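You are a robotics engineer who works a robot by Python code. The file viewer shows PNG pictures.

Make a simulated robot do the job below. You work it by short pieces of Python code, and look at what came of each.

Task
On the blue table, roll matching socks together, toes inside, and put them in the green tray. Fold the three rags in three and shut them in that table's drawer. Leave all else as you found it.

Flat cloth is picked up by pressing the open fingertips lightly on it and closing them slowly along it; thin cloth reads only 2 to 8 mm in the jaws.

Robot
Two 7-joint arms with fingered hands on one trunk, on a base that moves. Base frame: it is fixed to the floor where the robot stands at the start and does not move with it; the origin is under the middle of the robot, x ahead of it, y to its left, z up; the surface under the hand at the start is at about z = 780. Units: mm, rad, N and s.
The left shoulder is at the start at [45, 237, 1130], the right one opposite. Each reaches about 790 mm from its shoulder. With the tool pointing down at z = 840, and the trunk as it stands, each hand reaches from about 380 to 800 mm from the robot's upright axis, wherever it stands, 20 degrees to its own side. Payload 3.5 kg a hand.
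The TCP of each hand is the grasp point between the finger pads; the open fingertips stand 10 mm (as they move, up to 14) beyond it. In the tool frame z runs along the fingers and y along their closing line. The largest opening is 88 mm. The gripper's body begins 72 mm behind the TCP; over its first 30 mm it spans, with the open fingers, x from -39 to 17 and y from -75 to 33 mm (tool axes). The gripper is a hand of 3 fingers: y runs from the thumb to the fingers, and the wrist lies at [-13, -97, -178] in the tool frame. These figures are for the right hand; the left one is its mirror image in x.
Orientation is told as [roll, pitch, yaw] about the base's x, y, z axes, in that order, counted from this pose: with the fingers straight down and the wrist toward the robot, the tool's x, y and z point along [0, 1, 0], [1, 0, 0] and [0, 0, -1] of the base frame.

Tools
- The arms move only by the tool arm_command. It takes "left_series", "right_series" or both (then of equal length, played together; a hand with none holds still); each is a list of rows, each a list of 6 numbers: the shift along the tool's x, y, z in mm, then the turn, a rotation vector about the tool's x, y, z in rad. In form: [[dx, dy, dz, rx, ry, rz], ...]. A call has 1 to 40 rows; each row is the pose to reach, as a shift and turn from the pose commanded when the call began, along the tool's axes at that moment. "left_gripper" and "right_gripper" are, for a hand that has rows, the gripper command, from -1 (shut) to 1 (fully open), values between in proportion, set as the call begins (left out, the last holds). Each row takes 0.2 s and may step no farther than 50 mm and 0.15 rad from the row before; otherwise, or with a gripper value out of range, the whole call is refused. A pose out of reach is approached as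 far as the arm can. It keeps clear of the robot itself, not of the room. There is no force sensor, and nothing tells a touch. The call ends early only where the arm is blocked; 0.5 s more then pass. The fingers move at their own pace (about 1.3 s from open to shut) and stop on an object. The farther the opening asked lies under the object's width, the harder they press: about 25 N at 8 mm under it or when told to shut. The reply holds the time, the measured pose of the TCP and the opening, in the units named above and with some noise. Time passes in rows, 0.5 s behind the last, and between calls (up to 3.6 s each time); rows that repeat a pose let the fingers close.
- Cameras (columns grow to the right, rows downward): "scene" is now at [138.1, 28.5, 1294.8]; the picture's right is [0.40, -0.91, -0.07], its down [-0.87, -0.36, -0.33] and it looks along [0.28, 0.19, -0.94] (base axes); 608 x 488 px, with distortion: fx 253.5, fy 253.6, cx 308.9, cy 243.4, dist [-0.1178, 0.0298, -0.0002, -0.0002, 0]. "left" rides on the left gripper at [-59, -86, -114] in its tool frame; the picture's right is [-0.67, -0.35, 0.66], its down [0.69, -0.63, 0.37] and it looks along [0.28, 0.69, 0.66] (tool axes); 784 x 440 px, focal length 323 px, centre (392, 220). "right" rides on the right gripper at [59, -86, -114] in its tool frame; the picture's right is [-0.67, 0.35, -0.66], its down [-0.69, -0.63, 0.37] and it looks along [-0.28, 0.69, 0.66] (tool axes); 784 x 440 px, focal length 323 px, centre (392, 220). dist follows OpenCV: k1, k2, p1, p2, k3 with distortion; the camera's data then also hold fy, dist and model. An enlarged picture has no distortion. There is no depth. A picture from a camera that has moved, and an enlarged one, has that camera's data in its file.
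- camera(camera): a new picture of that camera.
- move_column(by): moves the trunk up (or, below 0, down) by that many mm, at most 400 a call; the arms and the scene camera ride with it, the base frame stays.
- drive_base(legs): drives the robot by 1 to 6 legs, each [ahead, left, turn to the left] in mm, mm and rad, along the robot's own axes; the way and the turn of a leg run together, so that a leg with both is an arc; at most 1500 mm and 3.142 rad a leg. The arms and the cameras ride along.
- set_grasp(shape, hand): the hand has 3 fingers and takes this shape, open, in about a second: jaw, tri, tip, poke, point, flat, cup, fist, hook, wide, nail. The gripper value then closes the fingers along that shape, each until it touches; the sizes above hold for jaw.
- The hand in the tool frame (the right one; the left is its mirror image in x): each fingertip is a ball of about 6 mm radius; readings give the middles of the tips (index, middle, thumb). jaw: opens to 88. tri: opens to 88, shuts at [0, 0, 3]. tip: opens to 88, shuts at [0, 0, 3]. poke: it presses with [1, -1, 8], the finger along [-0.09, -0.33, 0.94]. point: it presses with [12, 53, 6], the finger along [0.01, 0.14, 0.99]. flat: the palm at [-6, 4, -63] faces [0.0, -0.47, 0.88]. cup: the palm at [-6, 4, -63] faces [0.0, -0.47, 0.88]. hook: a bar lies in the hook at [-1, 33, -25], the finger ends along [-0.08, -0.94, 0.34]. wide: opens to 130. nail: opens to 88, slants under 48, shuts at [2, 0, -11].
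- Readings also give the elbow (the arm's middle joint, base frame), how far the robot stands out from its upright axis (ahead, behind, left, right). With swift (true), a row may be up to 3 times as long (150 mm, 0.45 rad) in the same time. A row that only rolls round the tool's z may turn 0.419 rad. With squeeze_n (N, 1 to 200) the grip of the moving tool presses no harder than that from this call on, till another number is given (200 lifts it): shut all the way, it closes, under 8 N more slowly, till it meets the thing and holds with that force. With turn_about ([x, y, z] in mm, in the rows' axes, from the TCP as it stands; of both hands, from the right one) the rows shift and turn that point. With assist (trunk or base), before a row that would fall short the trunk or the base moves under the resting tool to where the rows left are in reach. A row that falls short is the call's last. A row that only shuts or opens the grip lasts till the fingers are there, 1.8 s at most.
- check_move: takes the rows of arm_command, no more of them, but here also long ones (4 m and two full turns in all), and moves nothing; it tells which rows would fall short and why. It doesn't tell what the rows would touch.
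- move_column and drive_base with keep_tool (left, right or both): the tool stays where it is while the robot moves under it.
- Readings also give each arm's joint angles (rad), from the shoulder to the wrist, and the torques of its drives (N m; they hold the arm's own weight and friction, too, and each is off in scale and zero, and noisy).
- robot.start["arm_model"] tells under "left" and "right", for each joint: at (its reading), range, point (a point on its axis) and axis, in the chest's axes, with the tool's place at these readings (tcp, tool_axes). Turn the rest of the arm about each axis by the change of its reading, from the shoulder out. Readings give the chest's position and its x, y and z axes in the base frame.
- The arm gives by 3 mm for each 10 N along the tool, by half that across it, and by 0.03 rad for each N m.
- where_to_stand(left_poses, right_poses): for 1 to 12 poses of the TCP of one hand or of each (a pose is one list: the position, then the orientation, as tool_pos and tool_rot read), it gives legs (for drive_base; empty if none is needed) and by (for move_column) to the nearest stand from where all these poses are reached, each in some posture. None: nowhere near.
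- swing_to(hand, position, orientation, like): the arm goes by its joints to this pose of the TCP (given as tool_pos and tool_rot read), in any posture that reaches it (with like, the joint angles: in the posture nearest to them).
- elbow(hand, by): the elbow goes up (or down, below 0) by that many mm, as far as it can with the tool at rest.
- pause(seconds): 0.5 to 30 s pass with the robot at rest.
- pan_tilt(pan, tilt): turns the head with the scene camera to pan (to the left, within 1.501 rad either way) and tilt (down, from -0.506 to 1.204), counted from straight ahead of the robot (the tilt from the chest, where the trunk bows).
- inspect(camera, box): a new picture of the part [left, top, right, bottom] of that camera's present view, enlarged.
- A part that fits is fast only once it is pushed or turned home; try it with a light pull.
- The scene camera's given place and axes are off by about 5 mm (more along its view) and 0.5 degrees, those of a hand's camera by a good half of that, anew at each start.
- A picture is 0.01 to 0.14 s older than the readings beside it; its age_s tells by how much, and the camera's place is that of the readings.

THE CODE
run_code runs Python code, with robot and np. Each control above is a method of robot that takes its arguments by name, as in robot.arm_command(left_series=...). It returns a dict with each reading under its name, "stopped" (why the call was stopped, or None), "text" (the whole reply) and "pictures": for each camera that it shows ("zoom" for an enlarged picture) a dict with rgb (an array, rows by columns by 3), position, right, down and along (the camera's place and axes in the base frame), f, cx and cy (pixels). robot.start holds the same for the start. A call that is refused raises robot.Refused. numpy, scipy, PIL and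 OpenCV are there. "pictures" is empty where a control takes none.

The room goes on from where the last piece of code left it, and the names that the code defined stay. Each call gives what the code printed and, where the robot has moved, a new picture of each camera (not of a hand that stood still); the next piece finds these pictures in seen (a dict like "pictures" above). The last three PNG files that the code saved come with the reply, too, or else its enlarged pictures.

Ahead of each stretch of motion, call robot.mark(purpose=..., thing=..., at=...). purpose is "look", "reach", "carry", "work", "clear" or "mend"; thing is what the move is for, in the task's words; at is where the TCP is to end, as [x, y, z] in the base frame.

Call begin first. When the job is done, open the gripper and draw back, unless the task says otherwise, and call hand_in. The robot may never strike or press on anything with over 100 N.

Request:
begin()

```text
The code runs in /workdir/runs/start0.
time: 0.0
left_tool_pos: [445.1, 340.6, 812.7]
left_tool_rot: [-0.002, 0.002, 0.0]
left_finger_gap: 87.8
left_shape: jaw
left_fingertips: [[-6.1, 48.3, 1.6], [9.1, 50.4, 3.1], [-0.1, -49.5, 1.6]]
left_joint angles: [-1.115, 2.375, 0.599, 2.072, 0.487, -0.609, 2.124]
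left_joint torques: [7.68, -0.54, 2.87, -0.58, -0.16, -0.1, -0.01]
left_elbow: [218.0, 467.0, 1224.0]
right_tool_pos: [465.6, -38.9, 837.0]
right_tool_rot: [0.0, 0.0, 0.0]
right_finger_gap: 87.5
right_shape: jaw
right_fingertips: [[5.0, 48.6, 2.0], [-9.1, 49.8, 2.5], [-0.8, -49.2, 1.7]]
right_joint angles: [1.695, 0.702, -1.731, 2.051, -2.859, 1.569, -1.649]
right_joint torques: [14.64, 5.02, 3.79, 0.57, -0.5, -0.01, 0.23]
right_elbow: [376.0, -312.0, 1141.0]
trunk travel left (down, up): [-200.0, 255.0]
robot x, y, heading: [-1.6, 0.0, 0.004]
stands out: [530.0, 230.0, 550.0, 380.0]
chest position: [25.3, 1.1, 1121.7]
chest axes: [[0.9847, -0.0002, -0.1741], [0.0, 1.0, -0.001], [0.1741, 0.001, 0.9847]]
head pan, tilt: [0.419, 1.072]
at 0 s; pictures: scene, right, left
```

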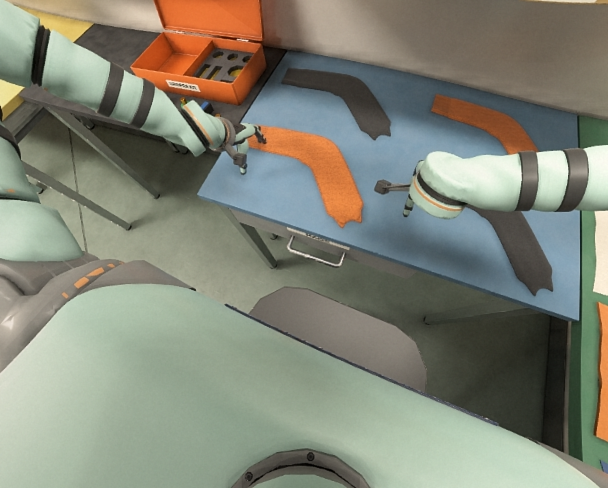

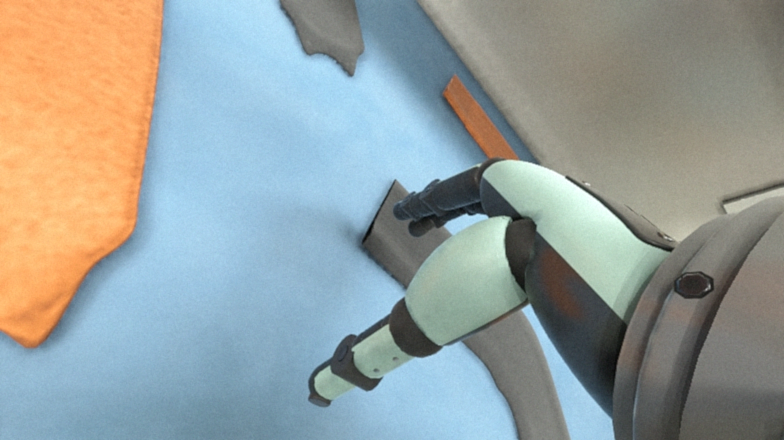

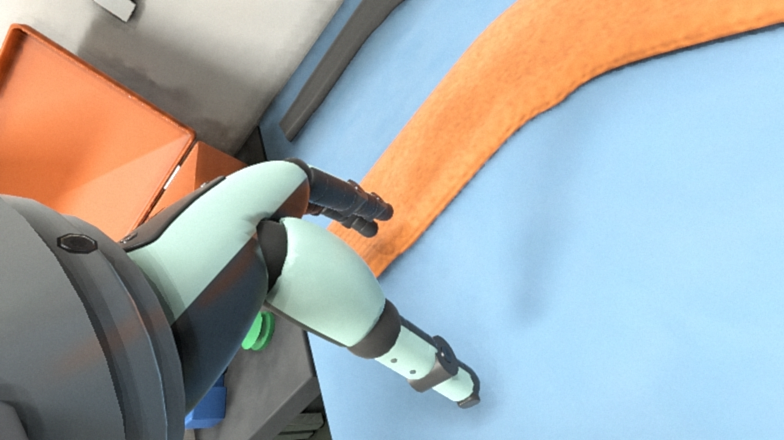

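```python
import json, os
from PIL import Image
print(robot.start.keys())
print(json.dumps(robot.start["arm_model"]))
p=robot.start['pictures']['scene']
print({k:(v if k!='rgb' else v.shape) for k,v in p.items()})
def save(p,name,scale=1):
    im=Image.fromarray(np.asarray(p['rgb']).astype(np.uint8))
    if scale!=1: im=im.resize((int(im.width*scale),int(im.height*scale)),Image.LANCZOS)
    im.save(name)
S0=p
save(p,'s0.png',2)
robot.mark(purpose="look",thing="rags and green tray",at=[465.6,-38.9,837.0])
r=robot.pan_tilt(pan=-0.75,tilt=0.85)
print(r['text'])
S1=robot.camera(camera='scene')['pictures']['scene']
save(S1,'s1.png',2)
```

```text
dict_keys(['stopped', 'text', 'time', 'left_tool_pos', 'left_tool_rot', 'left_finger_gap', 'left_shape', 'left_fingertips', 'left_joint angles', 'left_joint torques', 'left_elbow', 'right_tool_pos', 'right_tool_rot', 'right_finger_gap', 'right_shape', 'right_fingertips', 'right_joint angles', 'right_joint torques', 'right_elbow', 'trunk travel left (down, up)', 'robot x, y, heading', 'stands out', 'chest position', 'chest axes', 'head pan, tilt', 'pictures', 'arm_model'])
{"left": {"at": [-1.11457, 2.37469, 0.59847, 2.07153, 0.48782, -0.60947, 2.12354], "range": [[-1.15192, 2.96706], [-0.40143, 2.56563], [-2.56563, 2.56563], [0.03491, 2.51327], [-2.86234, 2.86234], [-2.86234, 2.86234], [-3.00197, 3.00197]], "point": [[36.1, 171.9, 0.9], [18.2, 236.0, 11.6], [57.2, 305.8, 53.5], [171.6, 465.8, 134.6], [239.7, 441.6, 71.6], [337.3, 351.7, -70.5], [377.6, 351.7, -107.9]], "axis": [[0.0011, -0.955, -0.2965], [0.4434, 0.2662, -0.8559], [-0.4319, -0.7733, -0.4643], [-0.3991, 0.6254, -0.6705], [-0.5022, 0.4628, 0.7305], [-0.8678, 0.4549, -0.2], [-0.7331, 0.0, 0.6801]], "slides": [false, false, false, false, false, false, false], "tcp": [464.0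, 339.0, -228.4], "tool_axes": [[0.0003, 1.0, 0.0003], [0.9844, -0.0003, 0.1762], [0.1762, 0.0002, -0.9844]]}, "right": {"at": [1.69559, 0.70127, -1.73137, 2.05059, -2.85885, 1.56957, -1.64899], "range": [[-1.15192, 2.96706], [-0.40143, 2.56563], [-2.56563, 2.56563], [0.03491, 2.51327], [-2.86234, 2.86234], [-2.86234, 2.86234], [-3.00197, 3.00197]], "point": [[36.2, -174.2, 0.6], [55.9, -234.9, 22.0], [138.3, -265.6, 42.5], [342.4, -313.0, 79.7], [365.4, -228.4, 40.8], [353.1, -53.8, -43.8], [393.5, -53.7, -81.2]], "axis": [[-0.0008, -0.9556, 0.2946], [0.1275, -0.2922, -0.9478], [0.9127, -0.3394, 0.2275], [-0.0638, 0.4315, 0.8999], [-0.0632, 0.8982, -0.4351], [-0.2192, 0.07, -0.9732], [0.734, 0.0022, -0.6791]], "slides": [false, false, false, false, false, false, false], "tcp": [480.0, -40.6, -201.6], "tool_axes": [[-0.0006, 1.0, 0.0026], [0.9841, 0.0001, 0.1775], [0.1775, 0.0027, -0.9841]]}}
{'position': array([ 138.1,   28.5, 1294.8]), 'right': array([ 0.4006, -0.9136, -0.0699]), 'down': array([-0.873 , -0.3574, -0.332 ]), 'along': array([ 0.2784,  0.194 , -0.9407]), 'f': 253.5, 'cx': 308.9, 'cy': 243.4, 'fy': 253.6, 'dist': array([-0.1178,  0.0298, -0.0002, -0.0002,  0.    ]), 'model': 'radial', 'age_s': 0.114, 'rgb': (488, 608, 3)}
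time: 1.8
left_tool_pos: [445.2, 341.0, 812.8]
left_tool_rot: [-0.004, 0.002, 0.0]
left_finger_gap: 87.8
left_shape: jaw
left_fingertips: [[-6.1, 48.3, 1.6], [9.1, 50.4, 3.1], [-0.1, -49.5, 1.6]]
left_joint angles: [-1.114, 2.374, 0.597, 2.07, 0.489, -0.606, 2.121]
left_joint torques: [7.79, -0.55, 2.84, -0.47, -0.15, -0.13, 0.01]
left_elbow: [217.0, 467.0, 1224.0]
right_tool_pos: [465.3, -39.2, 837.2]
right_tool_rot: [0.0, 0.0, 0.0]
right_finger_gap: 87.5
right_shape: jaw
right_fingertips: [[5.0, 48.6, 2.0], [-9.1, 49.8, 2.5], [-0.8, -49.2, 1.7]]
right_joint angles: [1.696, 0.702, -1.731, 2.051, -2.857, 1.571, -1.649]
right_joint torques: [14.37, 5.5, 3.7, 1.3, -0.47, -0.06, 0.23]
right_elbow: [376.0, -312.0, 1141.0]
trunk travel left (down, up): [-200.0, 255.0]
robot x, y, heading: [-1.6, 0.0, 0.004]
stands out: [530.0, 230.0, 550.0, 380.0]
chest position: [25.3, 1.1, 1121.7]
chest axes: [[0.9847, -0.0002, -0.1741], [0.0, 1.0, -0.001], [0.1741, 0.001, 0.9847]]
head pan, tilt: [-0.75, 0.85]
at 2 s; pictures: scene, s0.png, s1.png
```

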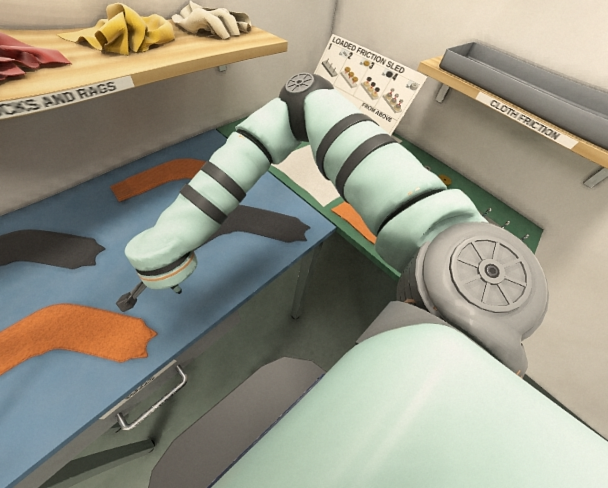

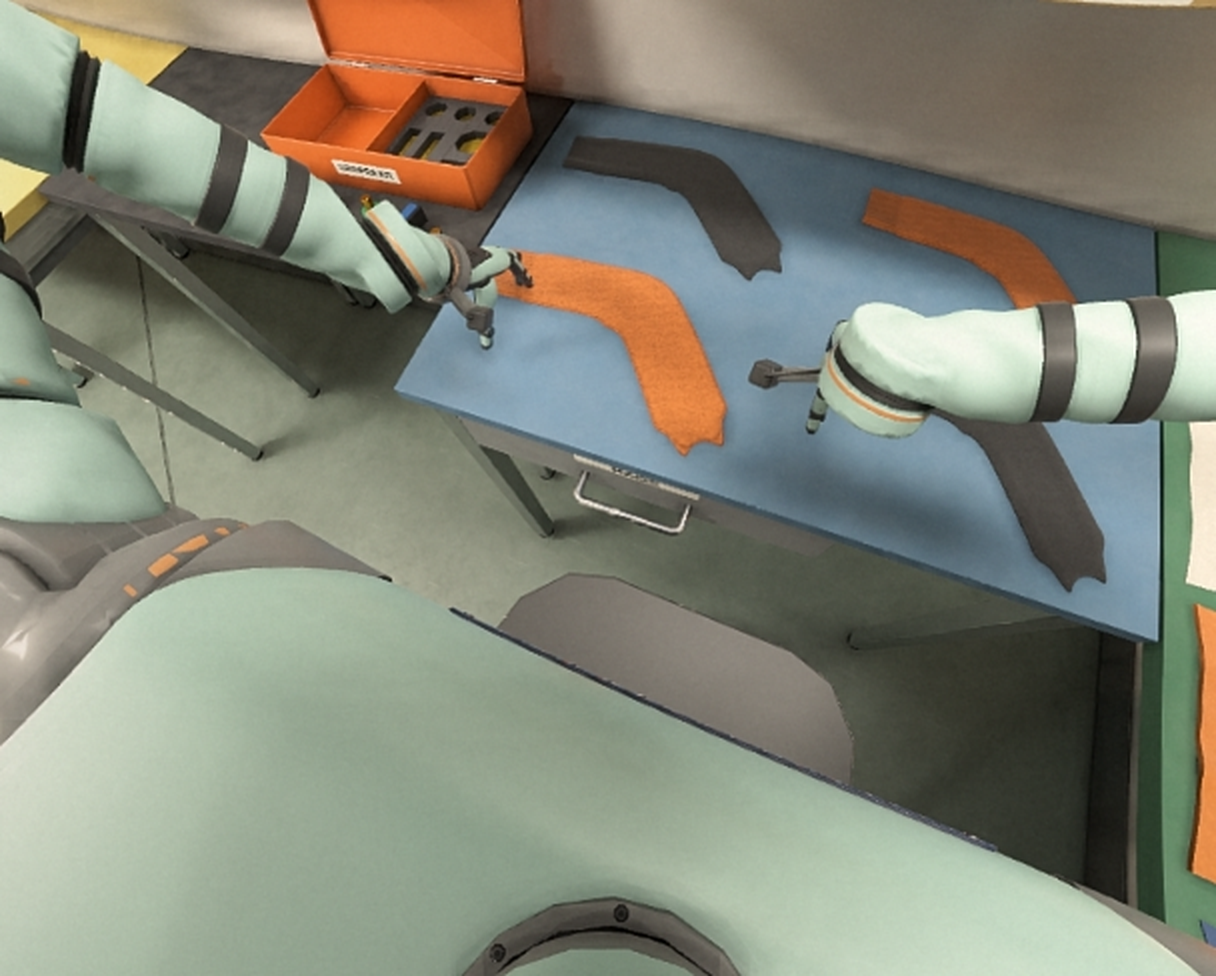

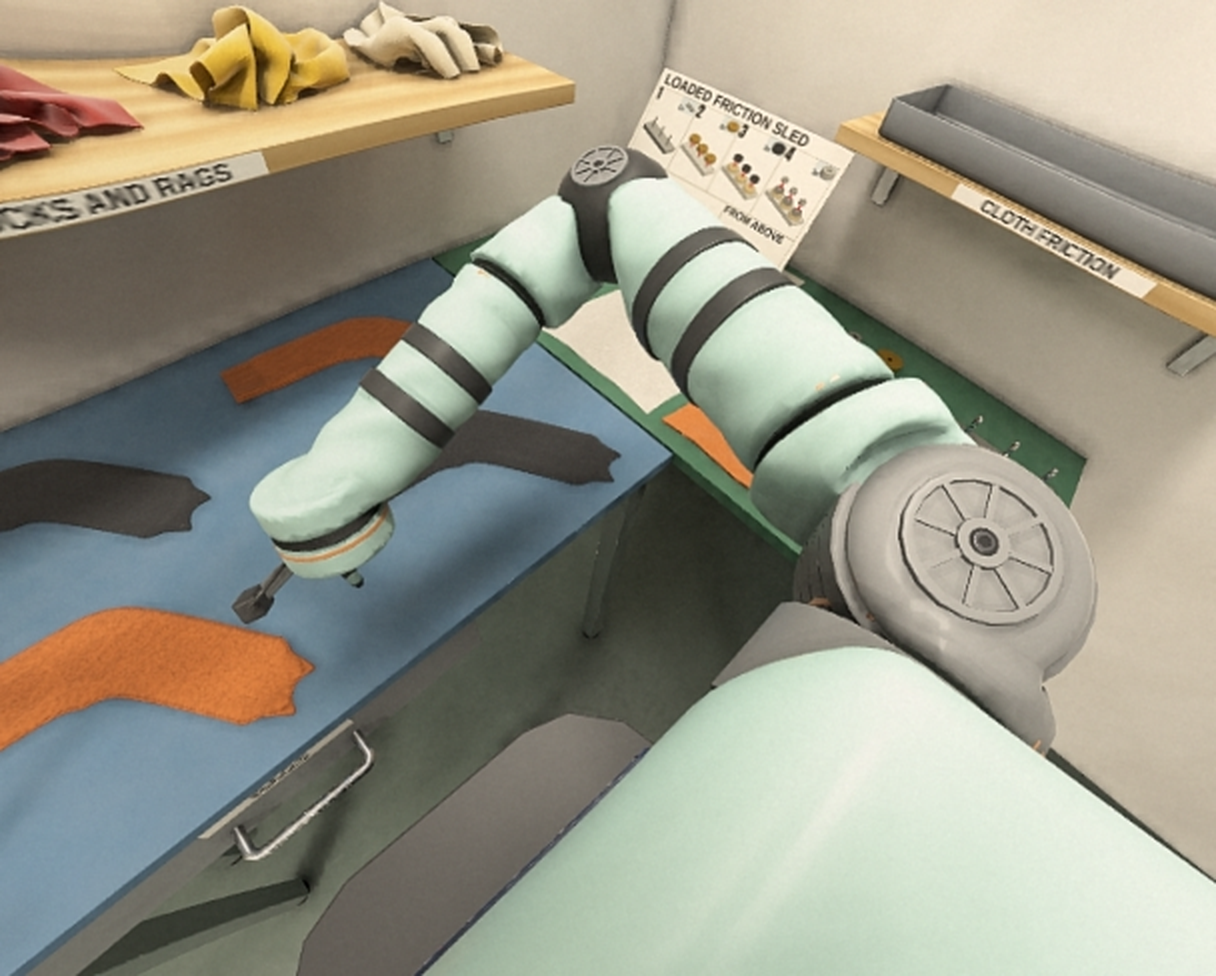

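```python
robot.mark(purpose="look",thing="shelf with rags and green tray",at=[465.6,-38.9,837.0])
r=robot.pan_tilt(pan=0.1,tilt=0.45)
S2=robot.camera(camera='scene')['pictures']['scene']
save(S2,'s2.png',2)
print({k:(v if k!='rgb' else v.shape) for k,v in S2.items()})
print({k:(v if k!='rgb' else v.shape) for k,v in S1.items()})
```

```text
{'position': array([ 180.3,   10.8, 1340. ]), 'right': array([ 0.098 , -0.9951, -0.0163]), 'down': array([-0.5837, -0.0442, -0.8108]), 'along': array([ 0.806 ,  0.089 , -0.5852]), 'f': 253.5, 'cx': 308.9, 'cy': 243.4, 'fy': 253.6, 'dist': array([-0.1178,  0.0298, -0.0002, -0.0002,  0.    ]), 'model': 'radial', 'age_s': 0.104, 'rgb': (488, 608, 3)}
{'position': array([ 138.9,  -53.6, 1311.3]), 'right': array([-0.6713, -0.7315,  0.1194]), 'down': array([-0.6563,  0.5118, -0.5544]), 'along': array([ 0.3444, -0.4505, -0.8237]), 'f': 253.5, 'cx': 308.9, 'cy': 243.4, 'fy': 253.6, 'dist': array([-0.1178,  0.0298, -0.0002, -0.0002,  0.    ]), 'model': 'radial', 'age_s': 0.097, 'rgb': (488, 608, 3)}
at 3 s; pictures: scene, s2.png
```

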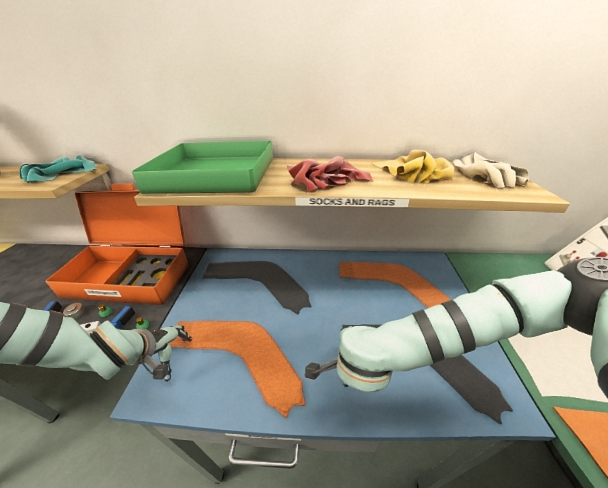

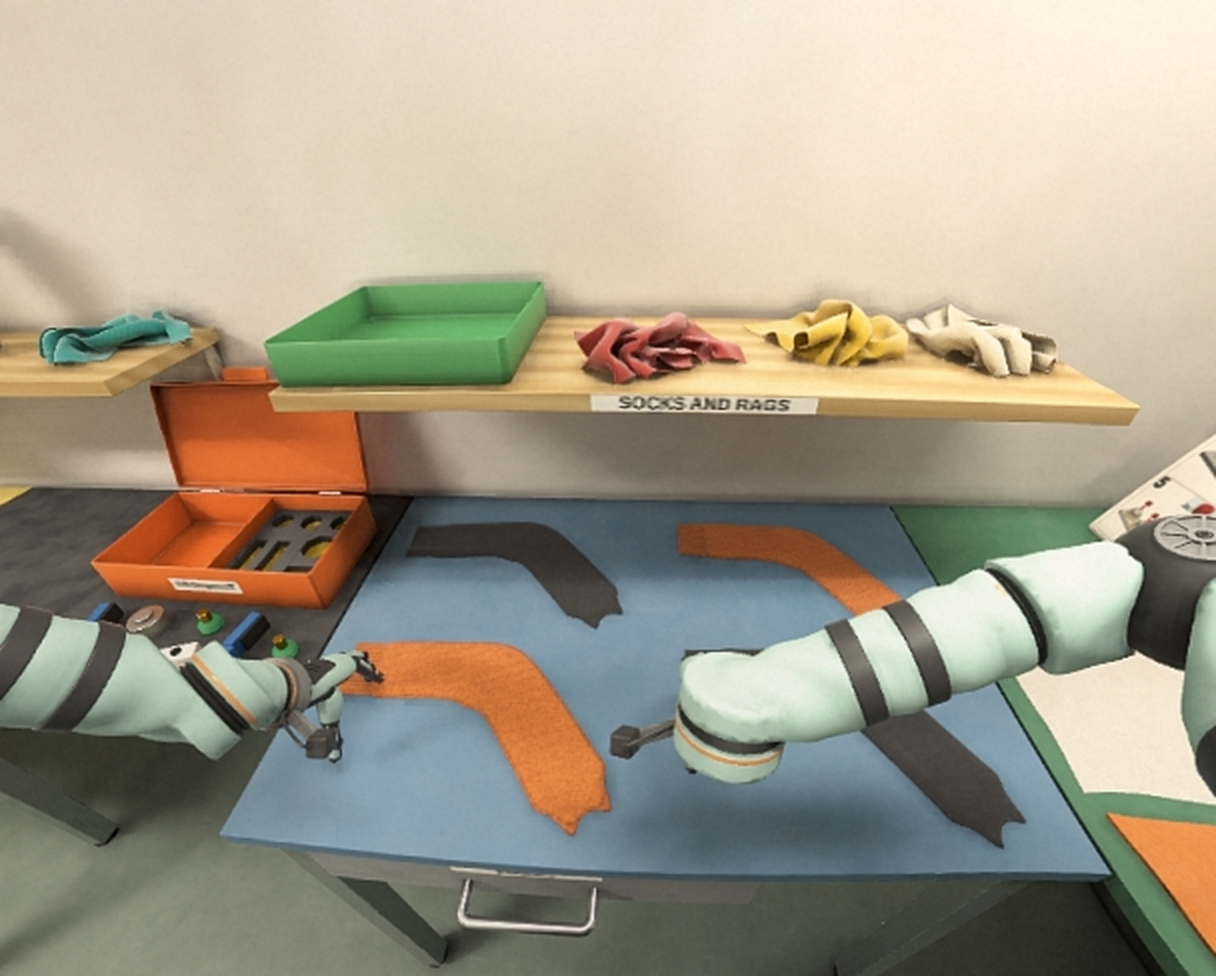

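```python
import cv2
from scipy.spatial.transform import Rotation as Rot
def ray(p,u,v):
    fx=p['f']; fy=p.get('fy',fx)
    if 'dist' in p and p['dist'] is not None and np.any(np.asarray(p['dist'])!=0):
        K=np.array([[fx,0,p['cx']],[0,fy,p['cy']],[0,0,1.]])
        xy=cv2.undistortPointsIter(np.array([[[u,v]]],float),K,np.asarray(p['dist'],float),None,None,(3,100,1e-9))[0,0]
    else: xy=[(u-p['cx'])/fx,(v-p['cy'])/fy]
    d=xy[0]*np.asarray(p['right'])+xy[1]*np.asarray(p['down'])+np.asarray(p['along'])
    return np.asarray(p['position'],float),d/np.linalg.norm(d)
def onz(p,u,v,z):
    o,d=ray(p,u,v); return o+d*(z-o[2])/d[2]
def onx(p,u,v,x):
    o,d=ray(p,u,v); return o+d*(x-o[0])/d[0]
def proj(p,P):
    P=np.asarray(P,float); q=P-np.asarray(p['position'])
    zz=q@np.asarray(p['along']); x=q@np.asarray(p['right'])/zz; y=q@np.asarray(p['down'])/zz
    if 'dist' in p and p['dist'] is not None:
        k1,k2,p1,p2,k3=p['dist']; r2=x*x+y*y; s=1+k1*r2+k2*r2**2+k3*r2**3
        x,y=x*s+2*p1*x*y+p2*(r2+2*x*x), y*s+p1*(r2+2*y*y)+2*p2*x*y
    u=p['f']*x+p['cx']; v=p.get('fy',p['f'])*y+p['cy']
    u=np.where(zz>0,u,-1e4); v=np.where(zz>0,v,-1e4)
    return np.stack([u,v],-1)
def tri(obs):
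    A=np.zeros((3,3)); b=np.zeros(3); rs=[]
    for p,u,v in obs:
        o,d=ray(p,u,v); M=np.eye(3)-np.outer(d,d); A+=M; b+=M@o; rs.append((o,M))
    X=np.linalg.solve(A,b)
    return X.round(1),[round(float(np.linalg.norm(M@(X-o))),1) for o,M in rs]
def top(p,z,xr=(300,900),yr=(-500,500),s=1.2,name='top.png',grid=50,pts=None):
    # top view: up = +x, left = +y
    H=int((xr[1]-xr[0])*s); W=int((yr[1]-yr[0])*s)
    X=xr[1]-(np.arange(H)+.5)/s; Y=yr[1]-(np.arange(W)+.5)/s
    XX,YY=np.meshgrid(X,Y,indexing='ij')
    ps=p if isinstance(p,list) else [p]
    out=np.zeros((H,W,3),np.uint8)
    for q in ps:
        uv=proj(q,np.stack([XX,YY,np.full_like(XX,z)],-1)).astype(np.float32)
        rgb=np.asarray(q['rgb']).astype(np.uint8)
        im=cv2.remap(rgb,uv[...,0],uv[...,1],cv2.INTER_CUBIC)
        m=(uv[...,0]>1)&(uv[...,0]<rgb.shape[1]-2)&(uv[...,1]>1)&(uv[...,1]<rgb.shape[0]-2)
        out[m]=im[m]
    raw=out.copy()
    if grid:
        ov=out.copy()
        for x in range(int(np.ceil(xr[0]/grid))*grid,int(xr[1])+1,grid):
            r=int((xr[1]-x)*s); cv2.line(ov,(0,r),(W,r),(255,255,255),1)
        for y in range(int(np.ceil(yr[0]/grid))*grid,int(yr[1])+1,grid):
            c=int((yr[1]-y)*s); cv2.line(ov,(c,0),(c,H),(255,255,255),1)
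        out=cv2.addWeighted(ov,.3,out,.7,0)
        for x in range(int(np.ceil(xr[0]/grid))*grid,int(xr[1])+1,grid):
            r=int((xr[1]-x)*s); cv2.putText(out,str(x),(2,r-2),0,.42,(255,255,0),1,cv2.LINE_AA)
        for y in range(int(np.ceil(yr[0]/grid))*grid,int(yr[1])+1,grid):
            c=int((yr[1]-y)*s); cv2.putText(out,str(y),(c+2,12),0,.42,(255,255,0),1,cv2.LINE_AA)
    if pts is not None:
        for q in pts: cv2.circle(out,(int((yr[1]-q[1])*s),int((xr[1]-q[0])*s)),3,(255,0,255),-1)
    if name: Image.fromarray(out).save(name)
    return raw
def zoom(box,cam='scene',name=None):
    r=robot.inspect(camera=cam,box=[int(b) for b in box]); p=r['pictures']['zoom']
    if name: save(p,name)
    return p
Z1=zoom([270,130,400,215],name='z1.png'); print(Z1['rgb'].shape,Z1['f'])
Z2=zoom([360,130,560,215],name='z2.png')
top(S2,780,name='top.png')
```

```text
(486, 608, 3) 1145.2
at 3 s; pictures: z1.png, z2.png, top.png
```

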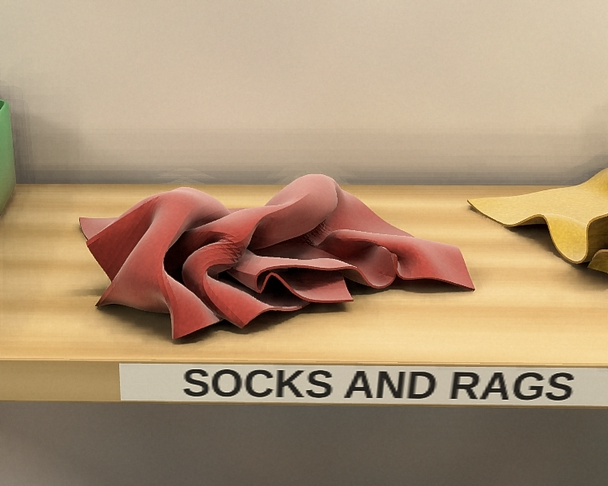

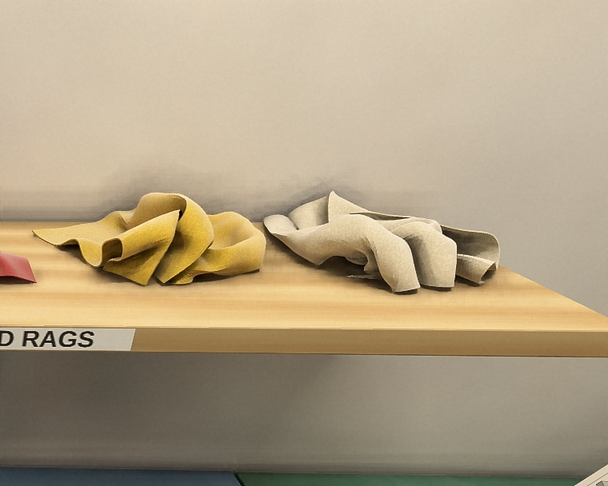

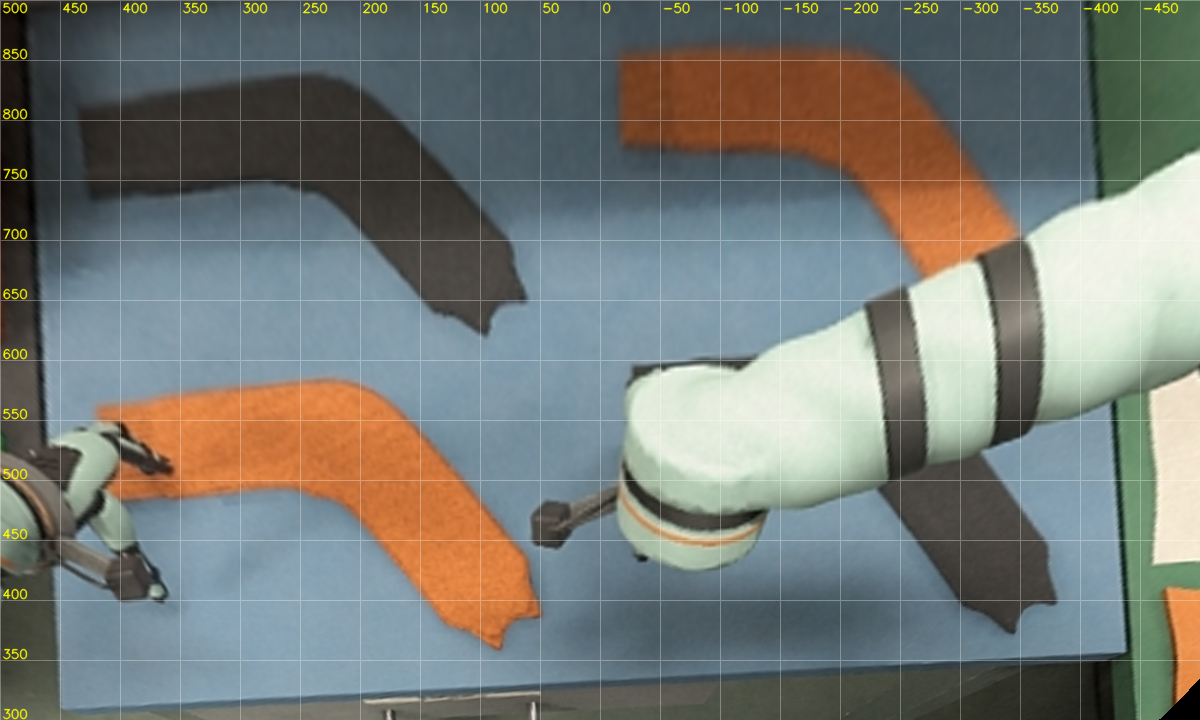

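```python
Za=zoom([165,245,325,425],name='z1.png')
Zb=zoom([330,245,530,435],name='z2.png')
Zc=zoom([150,400,400,488],name='z3.png')
```

```text
at 3 s; pictures: z1.png, z2.png, z3.png
```

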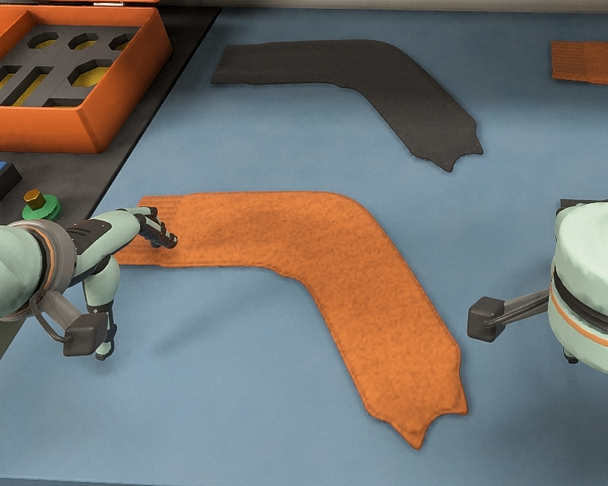

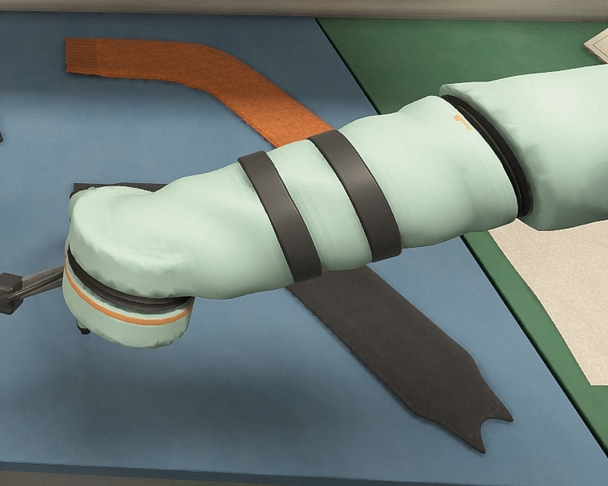

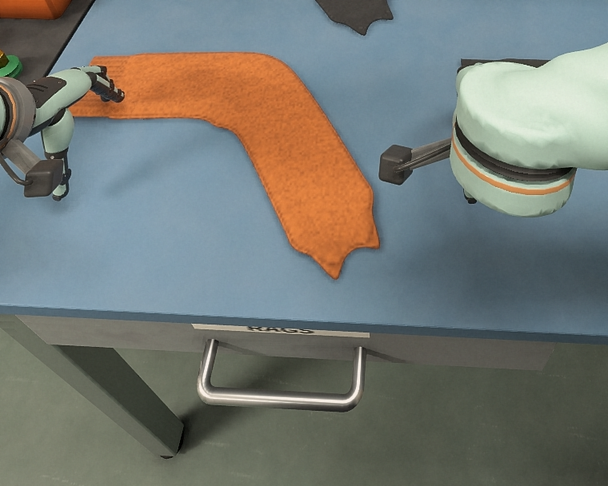

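```python
print('shelf front right top corner',tri([(S1,574/2,82/2),(S2,1138/2,407/2)]))
print('shelf front right bottom corner',tri([(S1,574/2,101/2),(S2,1131/2,424/2)]))
print('label right top',tri([(S1,262/2,152/2),(S2,818/2,399/2)]))
print('table FR',tri([(S1,673/2,456/2),(S2,1111/2,873/2),(S0,1159/2,638/2)]))
print('table FL',tri([(S2,220/2,833/2),(S0,395/2,388/2)]))
print('toe',tri([(S1,296/2,712/2),(S2,572/2,835/2),(S0,685/2,456/2)]))
print('toe2',tri([(S1,314/2,667/2),(S2,610/2,809/2),(S0,723/2,443/2)]))
print('handle l',tri([(S1,250/2,856/2),(S2,463/2,920/2),(S0,577/2,498/2)]))
print('handle r',tri([(S1,371/2,764/2),(S2,589/2,930/2),(S0,680/2,531/2)]))
for uv in [(412,497),(890,506),(220,833),(1111,873)]: print(onz(S2,uv[0]/2,uv[1]/2,780).round())
for uv in [(572,102),(1157,231),(395,388),(1159,638)]: print(onz(S0,uv[0]/2,uv[1]/2,780).round())
Zd=zoom([120,130,290,215],name='z1.png')
top([S0],780,xr=(250,1000),name='top.png')
```

```text
shelf front right top corner (array([ 739.9, -562.3, 1088.1]), [1.3, 1.3])
shelf front right bottom corner (array([ 727.8, -554. , 1070.4]), [0.6, 0.6])
label right top (array([ 716.6, -162.8, 1088.8]), [2.4, 2.4])
table FR (array([ 362.7, -459. ,  753.1]), [1.7, 2.4, 2.3])
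table FL (array([323.9, 492.8, 719.6]), [1.3, 1.3])
toe (array([365.9,  84.6, 756.3]), [4.7, 1.8, 4.7])
toe2 (array([394.6,  48.8, 760.6]), [4.0, 0.9, 3.6])
handle l (array([285. , 187.4, 717.9]), [7.1, 0.7, 7.8])
handle r (array([294.5,  60.8, 698. ]), [1.9, 1.6, 3.3])
[889. 481. 780.]
[ 929. -406.  780.]
[310. 447. 780.]
[ 357. -439.  780.]
[872. 472. 780.]
[ 913. -403.  780.]
[304. 443. 780.]
[ 350. -436.  780.]
at 3 s; pictures: z1.png, top.png
```

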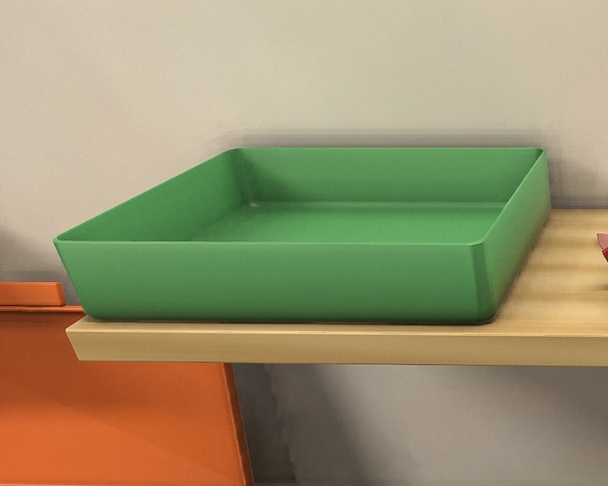

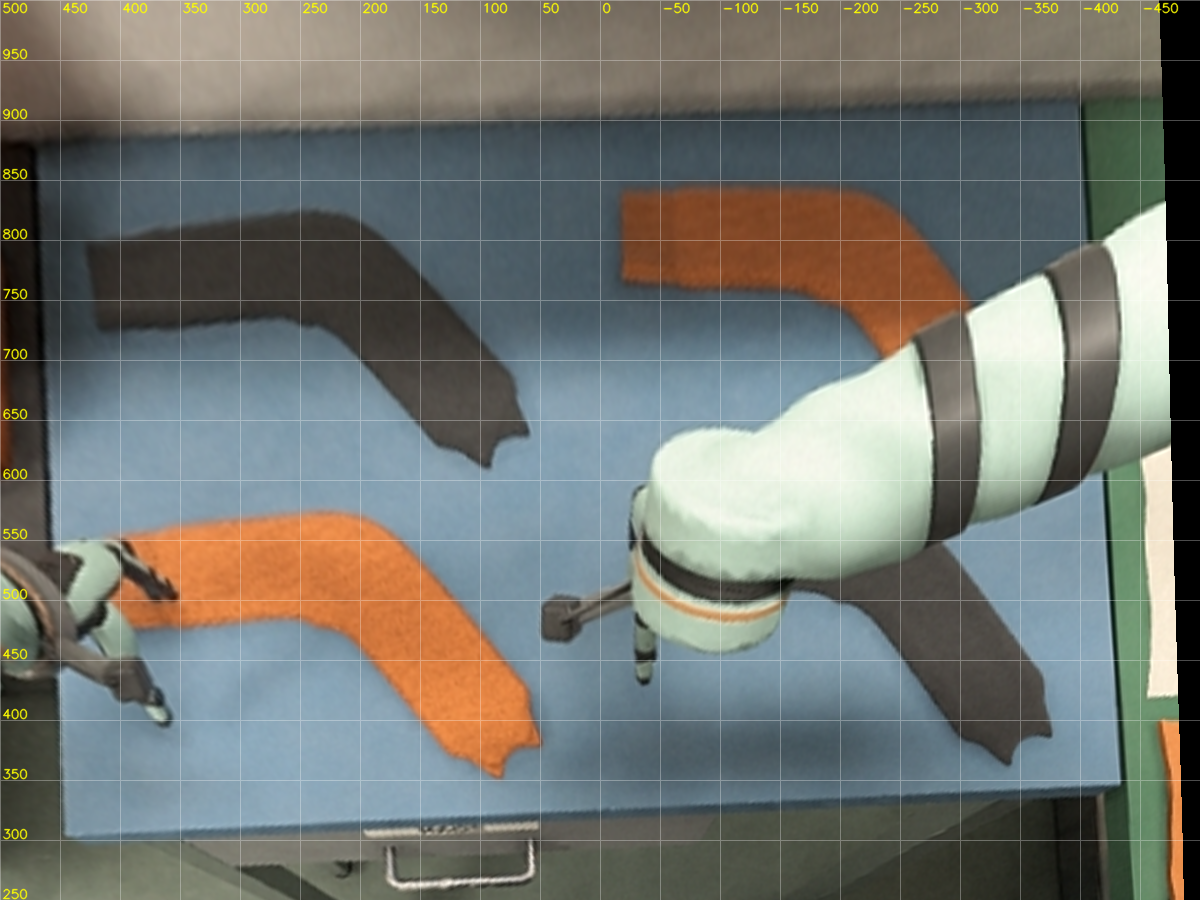

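```python
R0=robot.camera(camera='right')['pictures']['right']; L0=robot.camera(camera='left')['pictures']['left']
top(R0,780,xr=(300,900),name='t1.png'); top(L0,780,xr=(300,900),name='t2.png')
save(R0,'r0.png',1.6)
```

```text
at 3 s; pictures: t1.png, t2.png, r0.png
```

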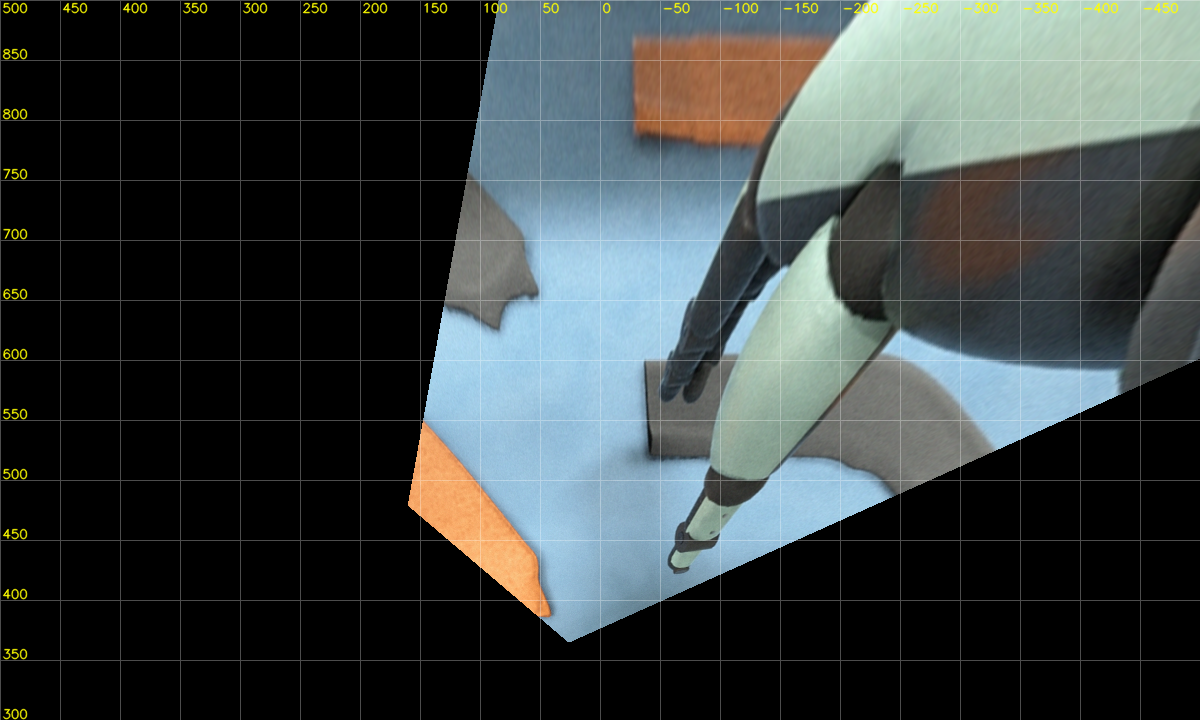

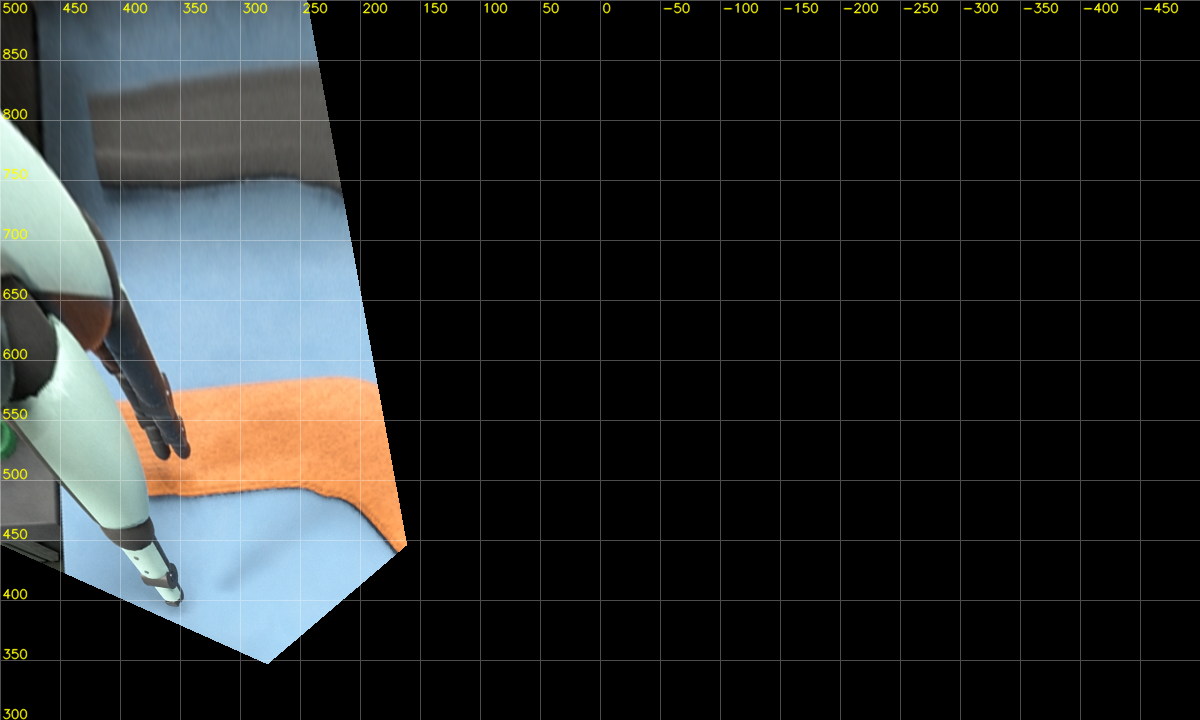

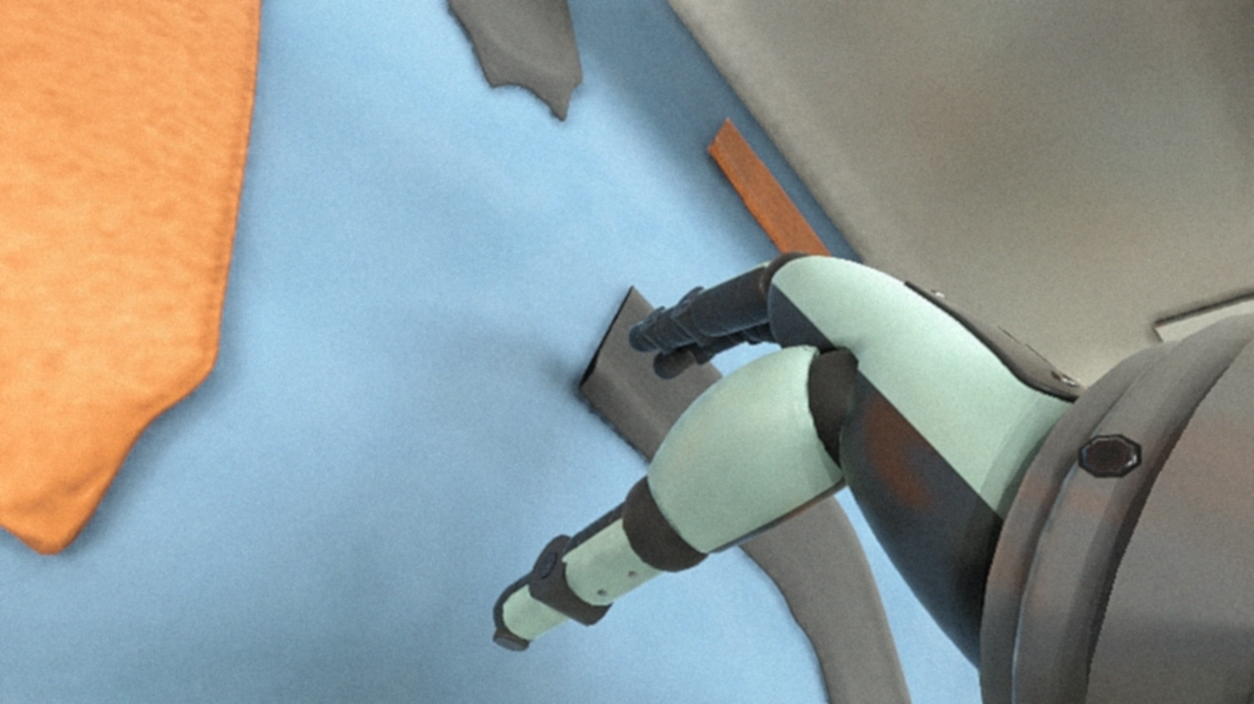

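```python
R_ref=np.array([[0,1,0],[1,0,0],[0,0,-1.]]).T
def rpy2R(rpy): return Rot.from_euler('xyz',rpy).as_matrix()@R_ref
def R2rpy(R): return Rot.from_matrix(R@R_ref.T).as_euler('xyz')
ST=robot.camera(camera='scene'); 
print(ST.keys())
ST=r
def pose(h,st=None):
    st=st or ST
    return np.array(st[h+'_tool_pos'],float), rpy2R(st[h+'_tool_rot'])
def tips(h,st=None):
    st=st or ST
    P,R=pose(h,st); return P+np.array(st[h+'_fingertips'])@R.T
def draw(p,pts,name,scale=1,rad=6,col=(255,0,255)):
    im=np.asarray(p['rgb']).astype(np.uint8).copy()
    if scale!=1: im=cv2.resize(im,None,fx=scale,fy=scale,interpolation=cv2.INTER_CUBIC)
    for q in pts:
        uv=proj(p,q); d=np.linalg.norm(np.array(q)-p['position'])
        cv2.circle(im,(int(round((uv[0]+.5)*scale-.5)),int(round((uv[1]+.5)*scale-.5))),max(2,int(rad*p['f']/d*scale)),col,1,cv2.LINE_AA)
    Image.fromarray(im).save(name)
Ze=zoom([130,305,230,395])
draw(Ze,tips('left'),'z1.png',2)
Zr=zoom([290,170,470,420],'right'); draw(Zr,tips('right'),'z2.png',1.5)
Zl=zoom([320,170,500,420],'left'); draw(Zl,tips('left'),'z3.png',1.5)
print(tips('left'),tips('right'))
```

```text
dict_keys(['stopped', 'text', 'taken', 'pictures'])
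[[493.49675223 334.89364882 811.12781595]
 [495.59362645 350.08752723 809.56283124]
 [395.69689983 340.89360082 811.29941593]] [[514.  -34.3 835.2]
 [515.2 -48.4 834.7]
 [416.2 -40.1 835.5]]
at 3 s; pictures: z1.png, z2.png, z3.png
```

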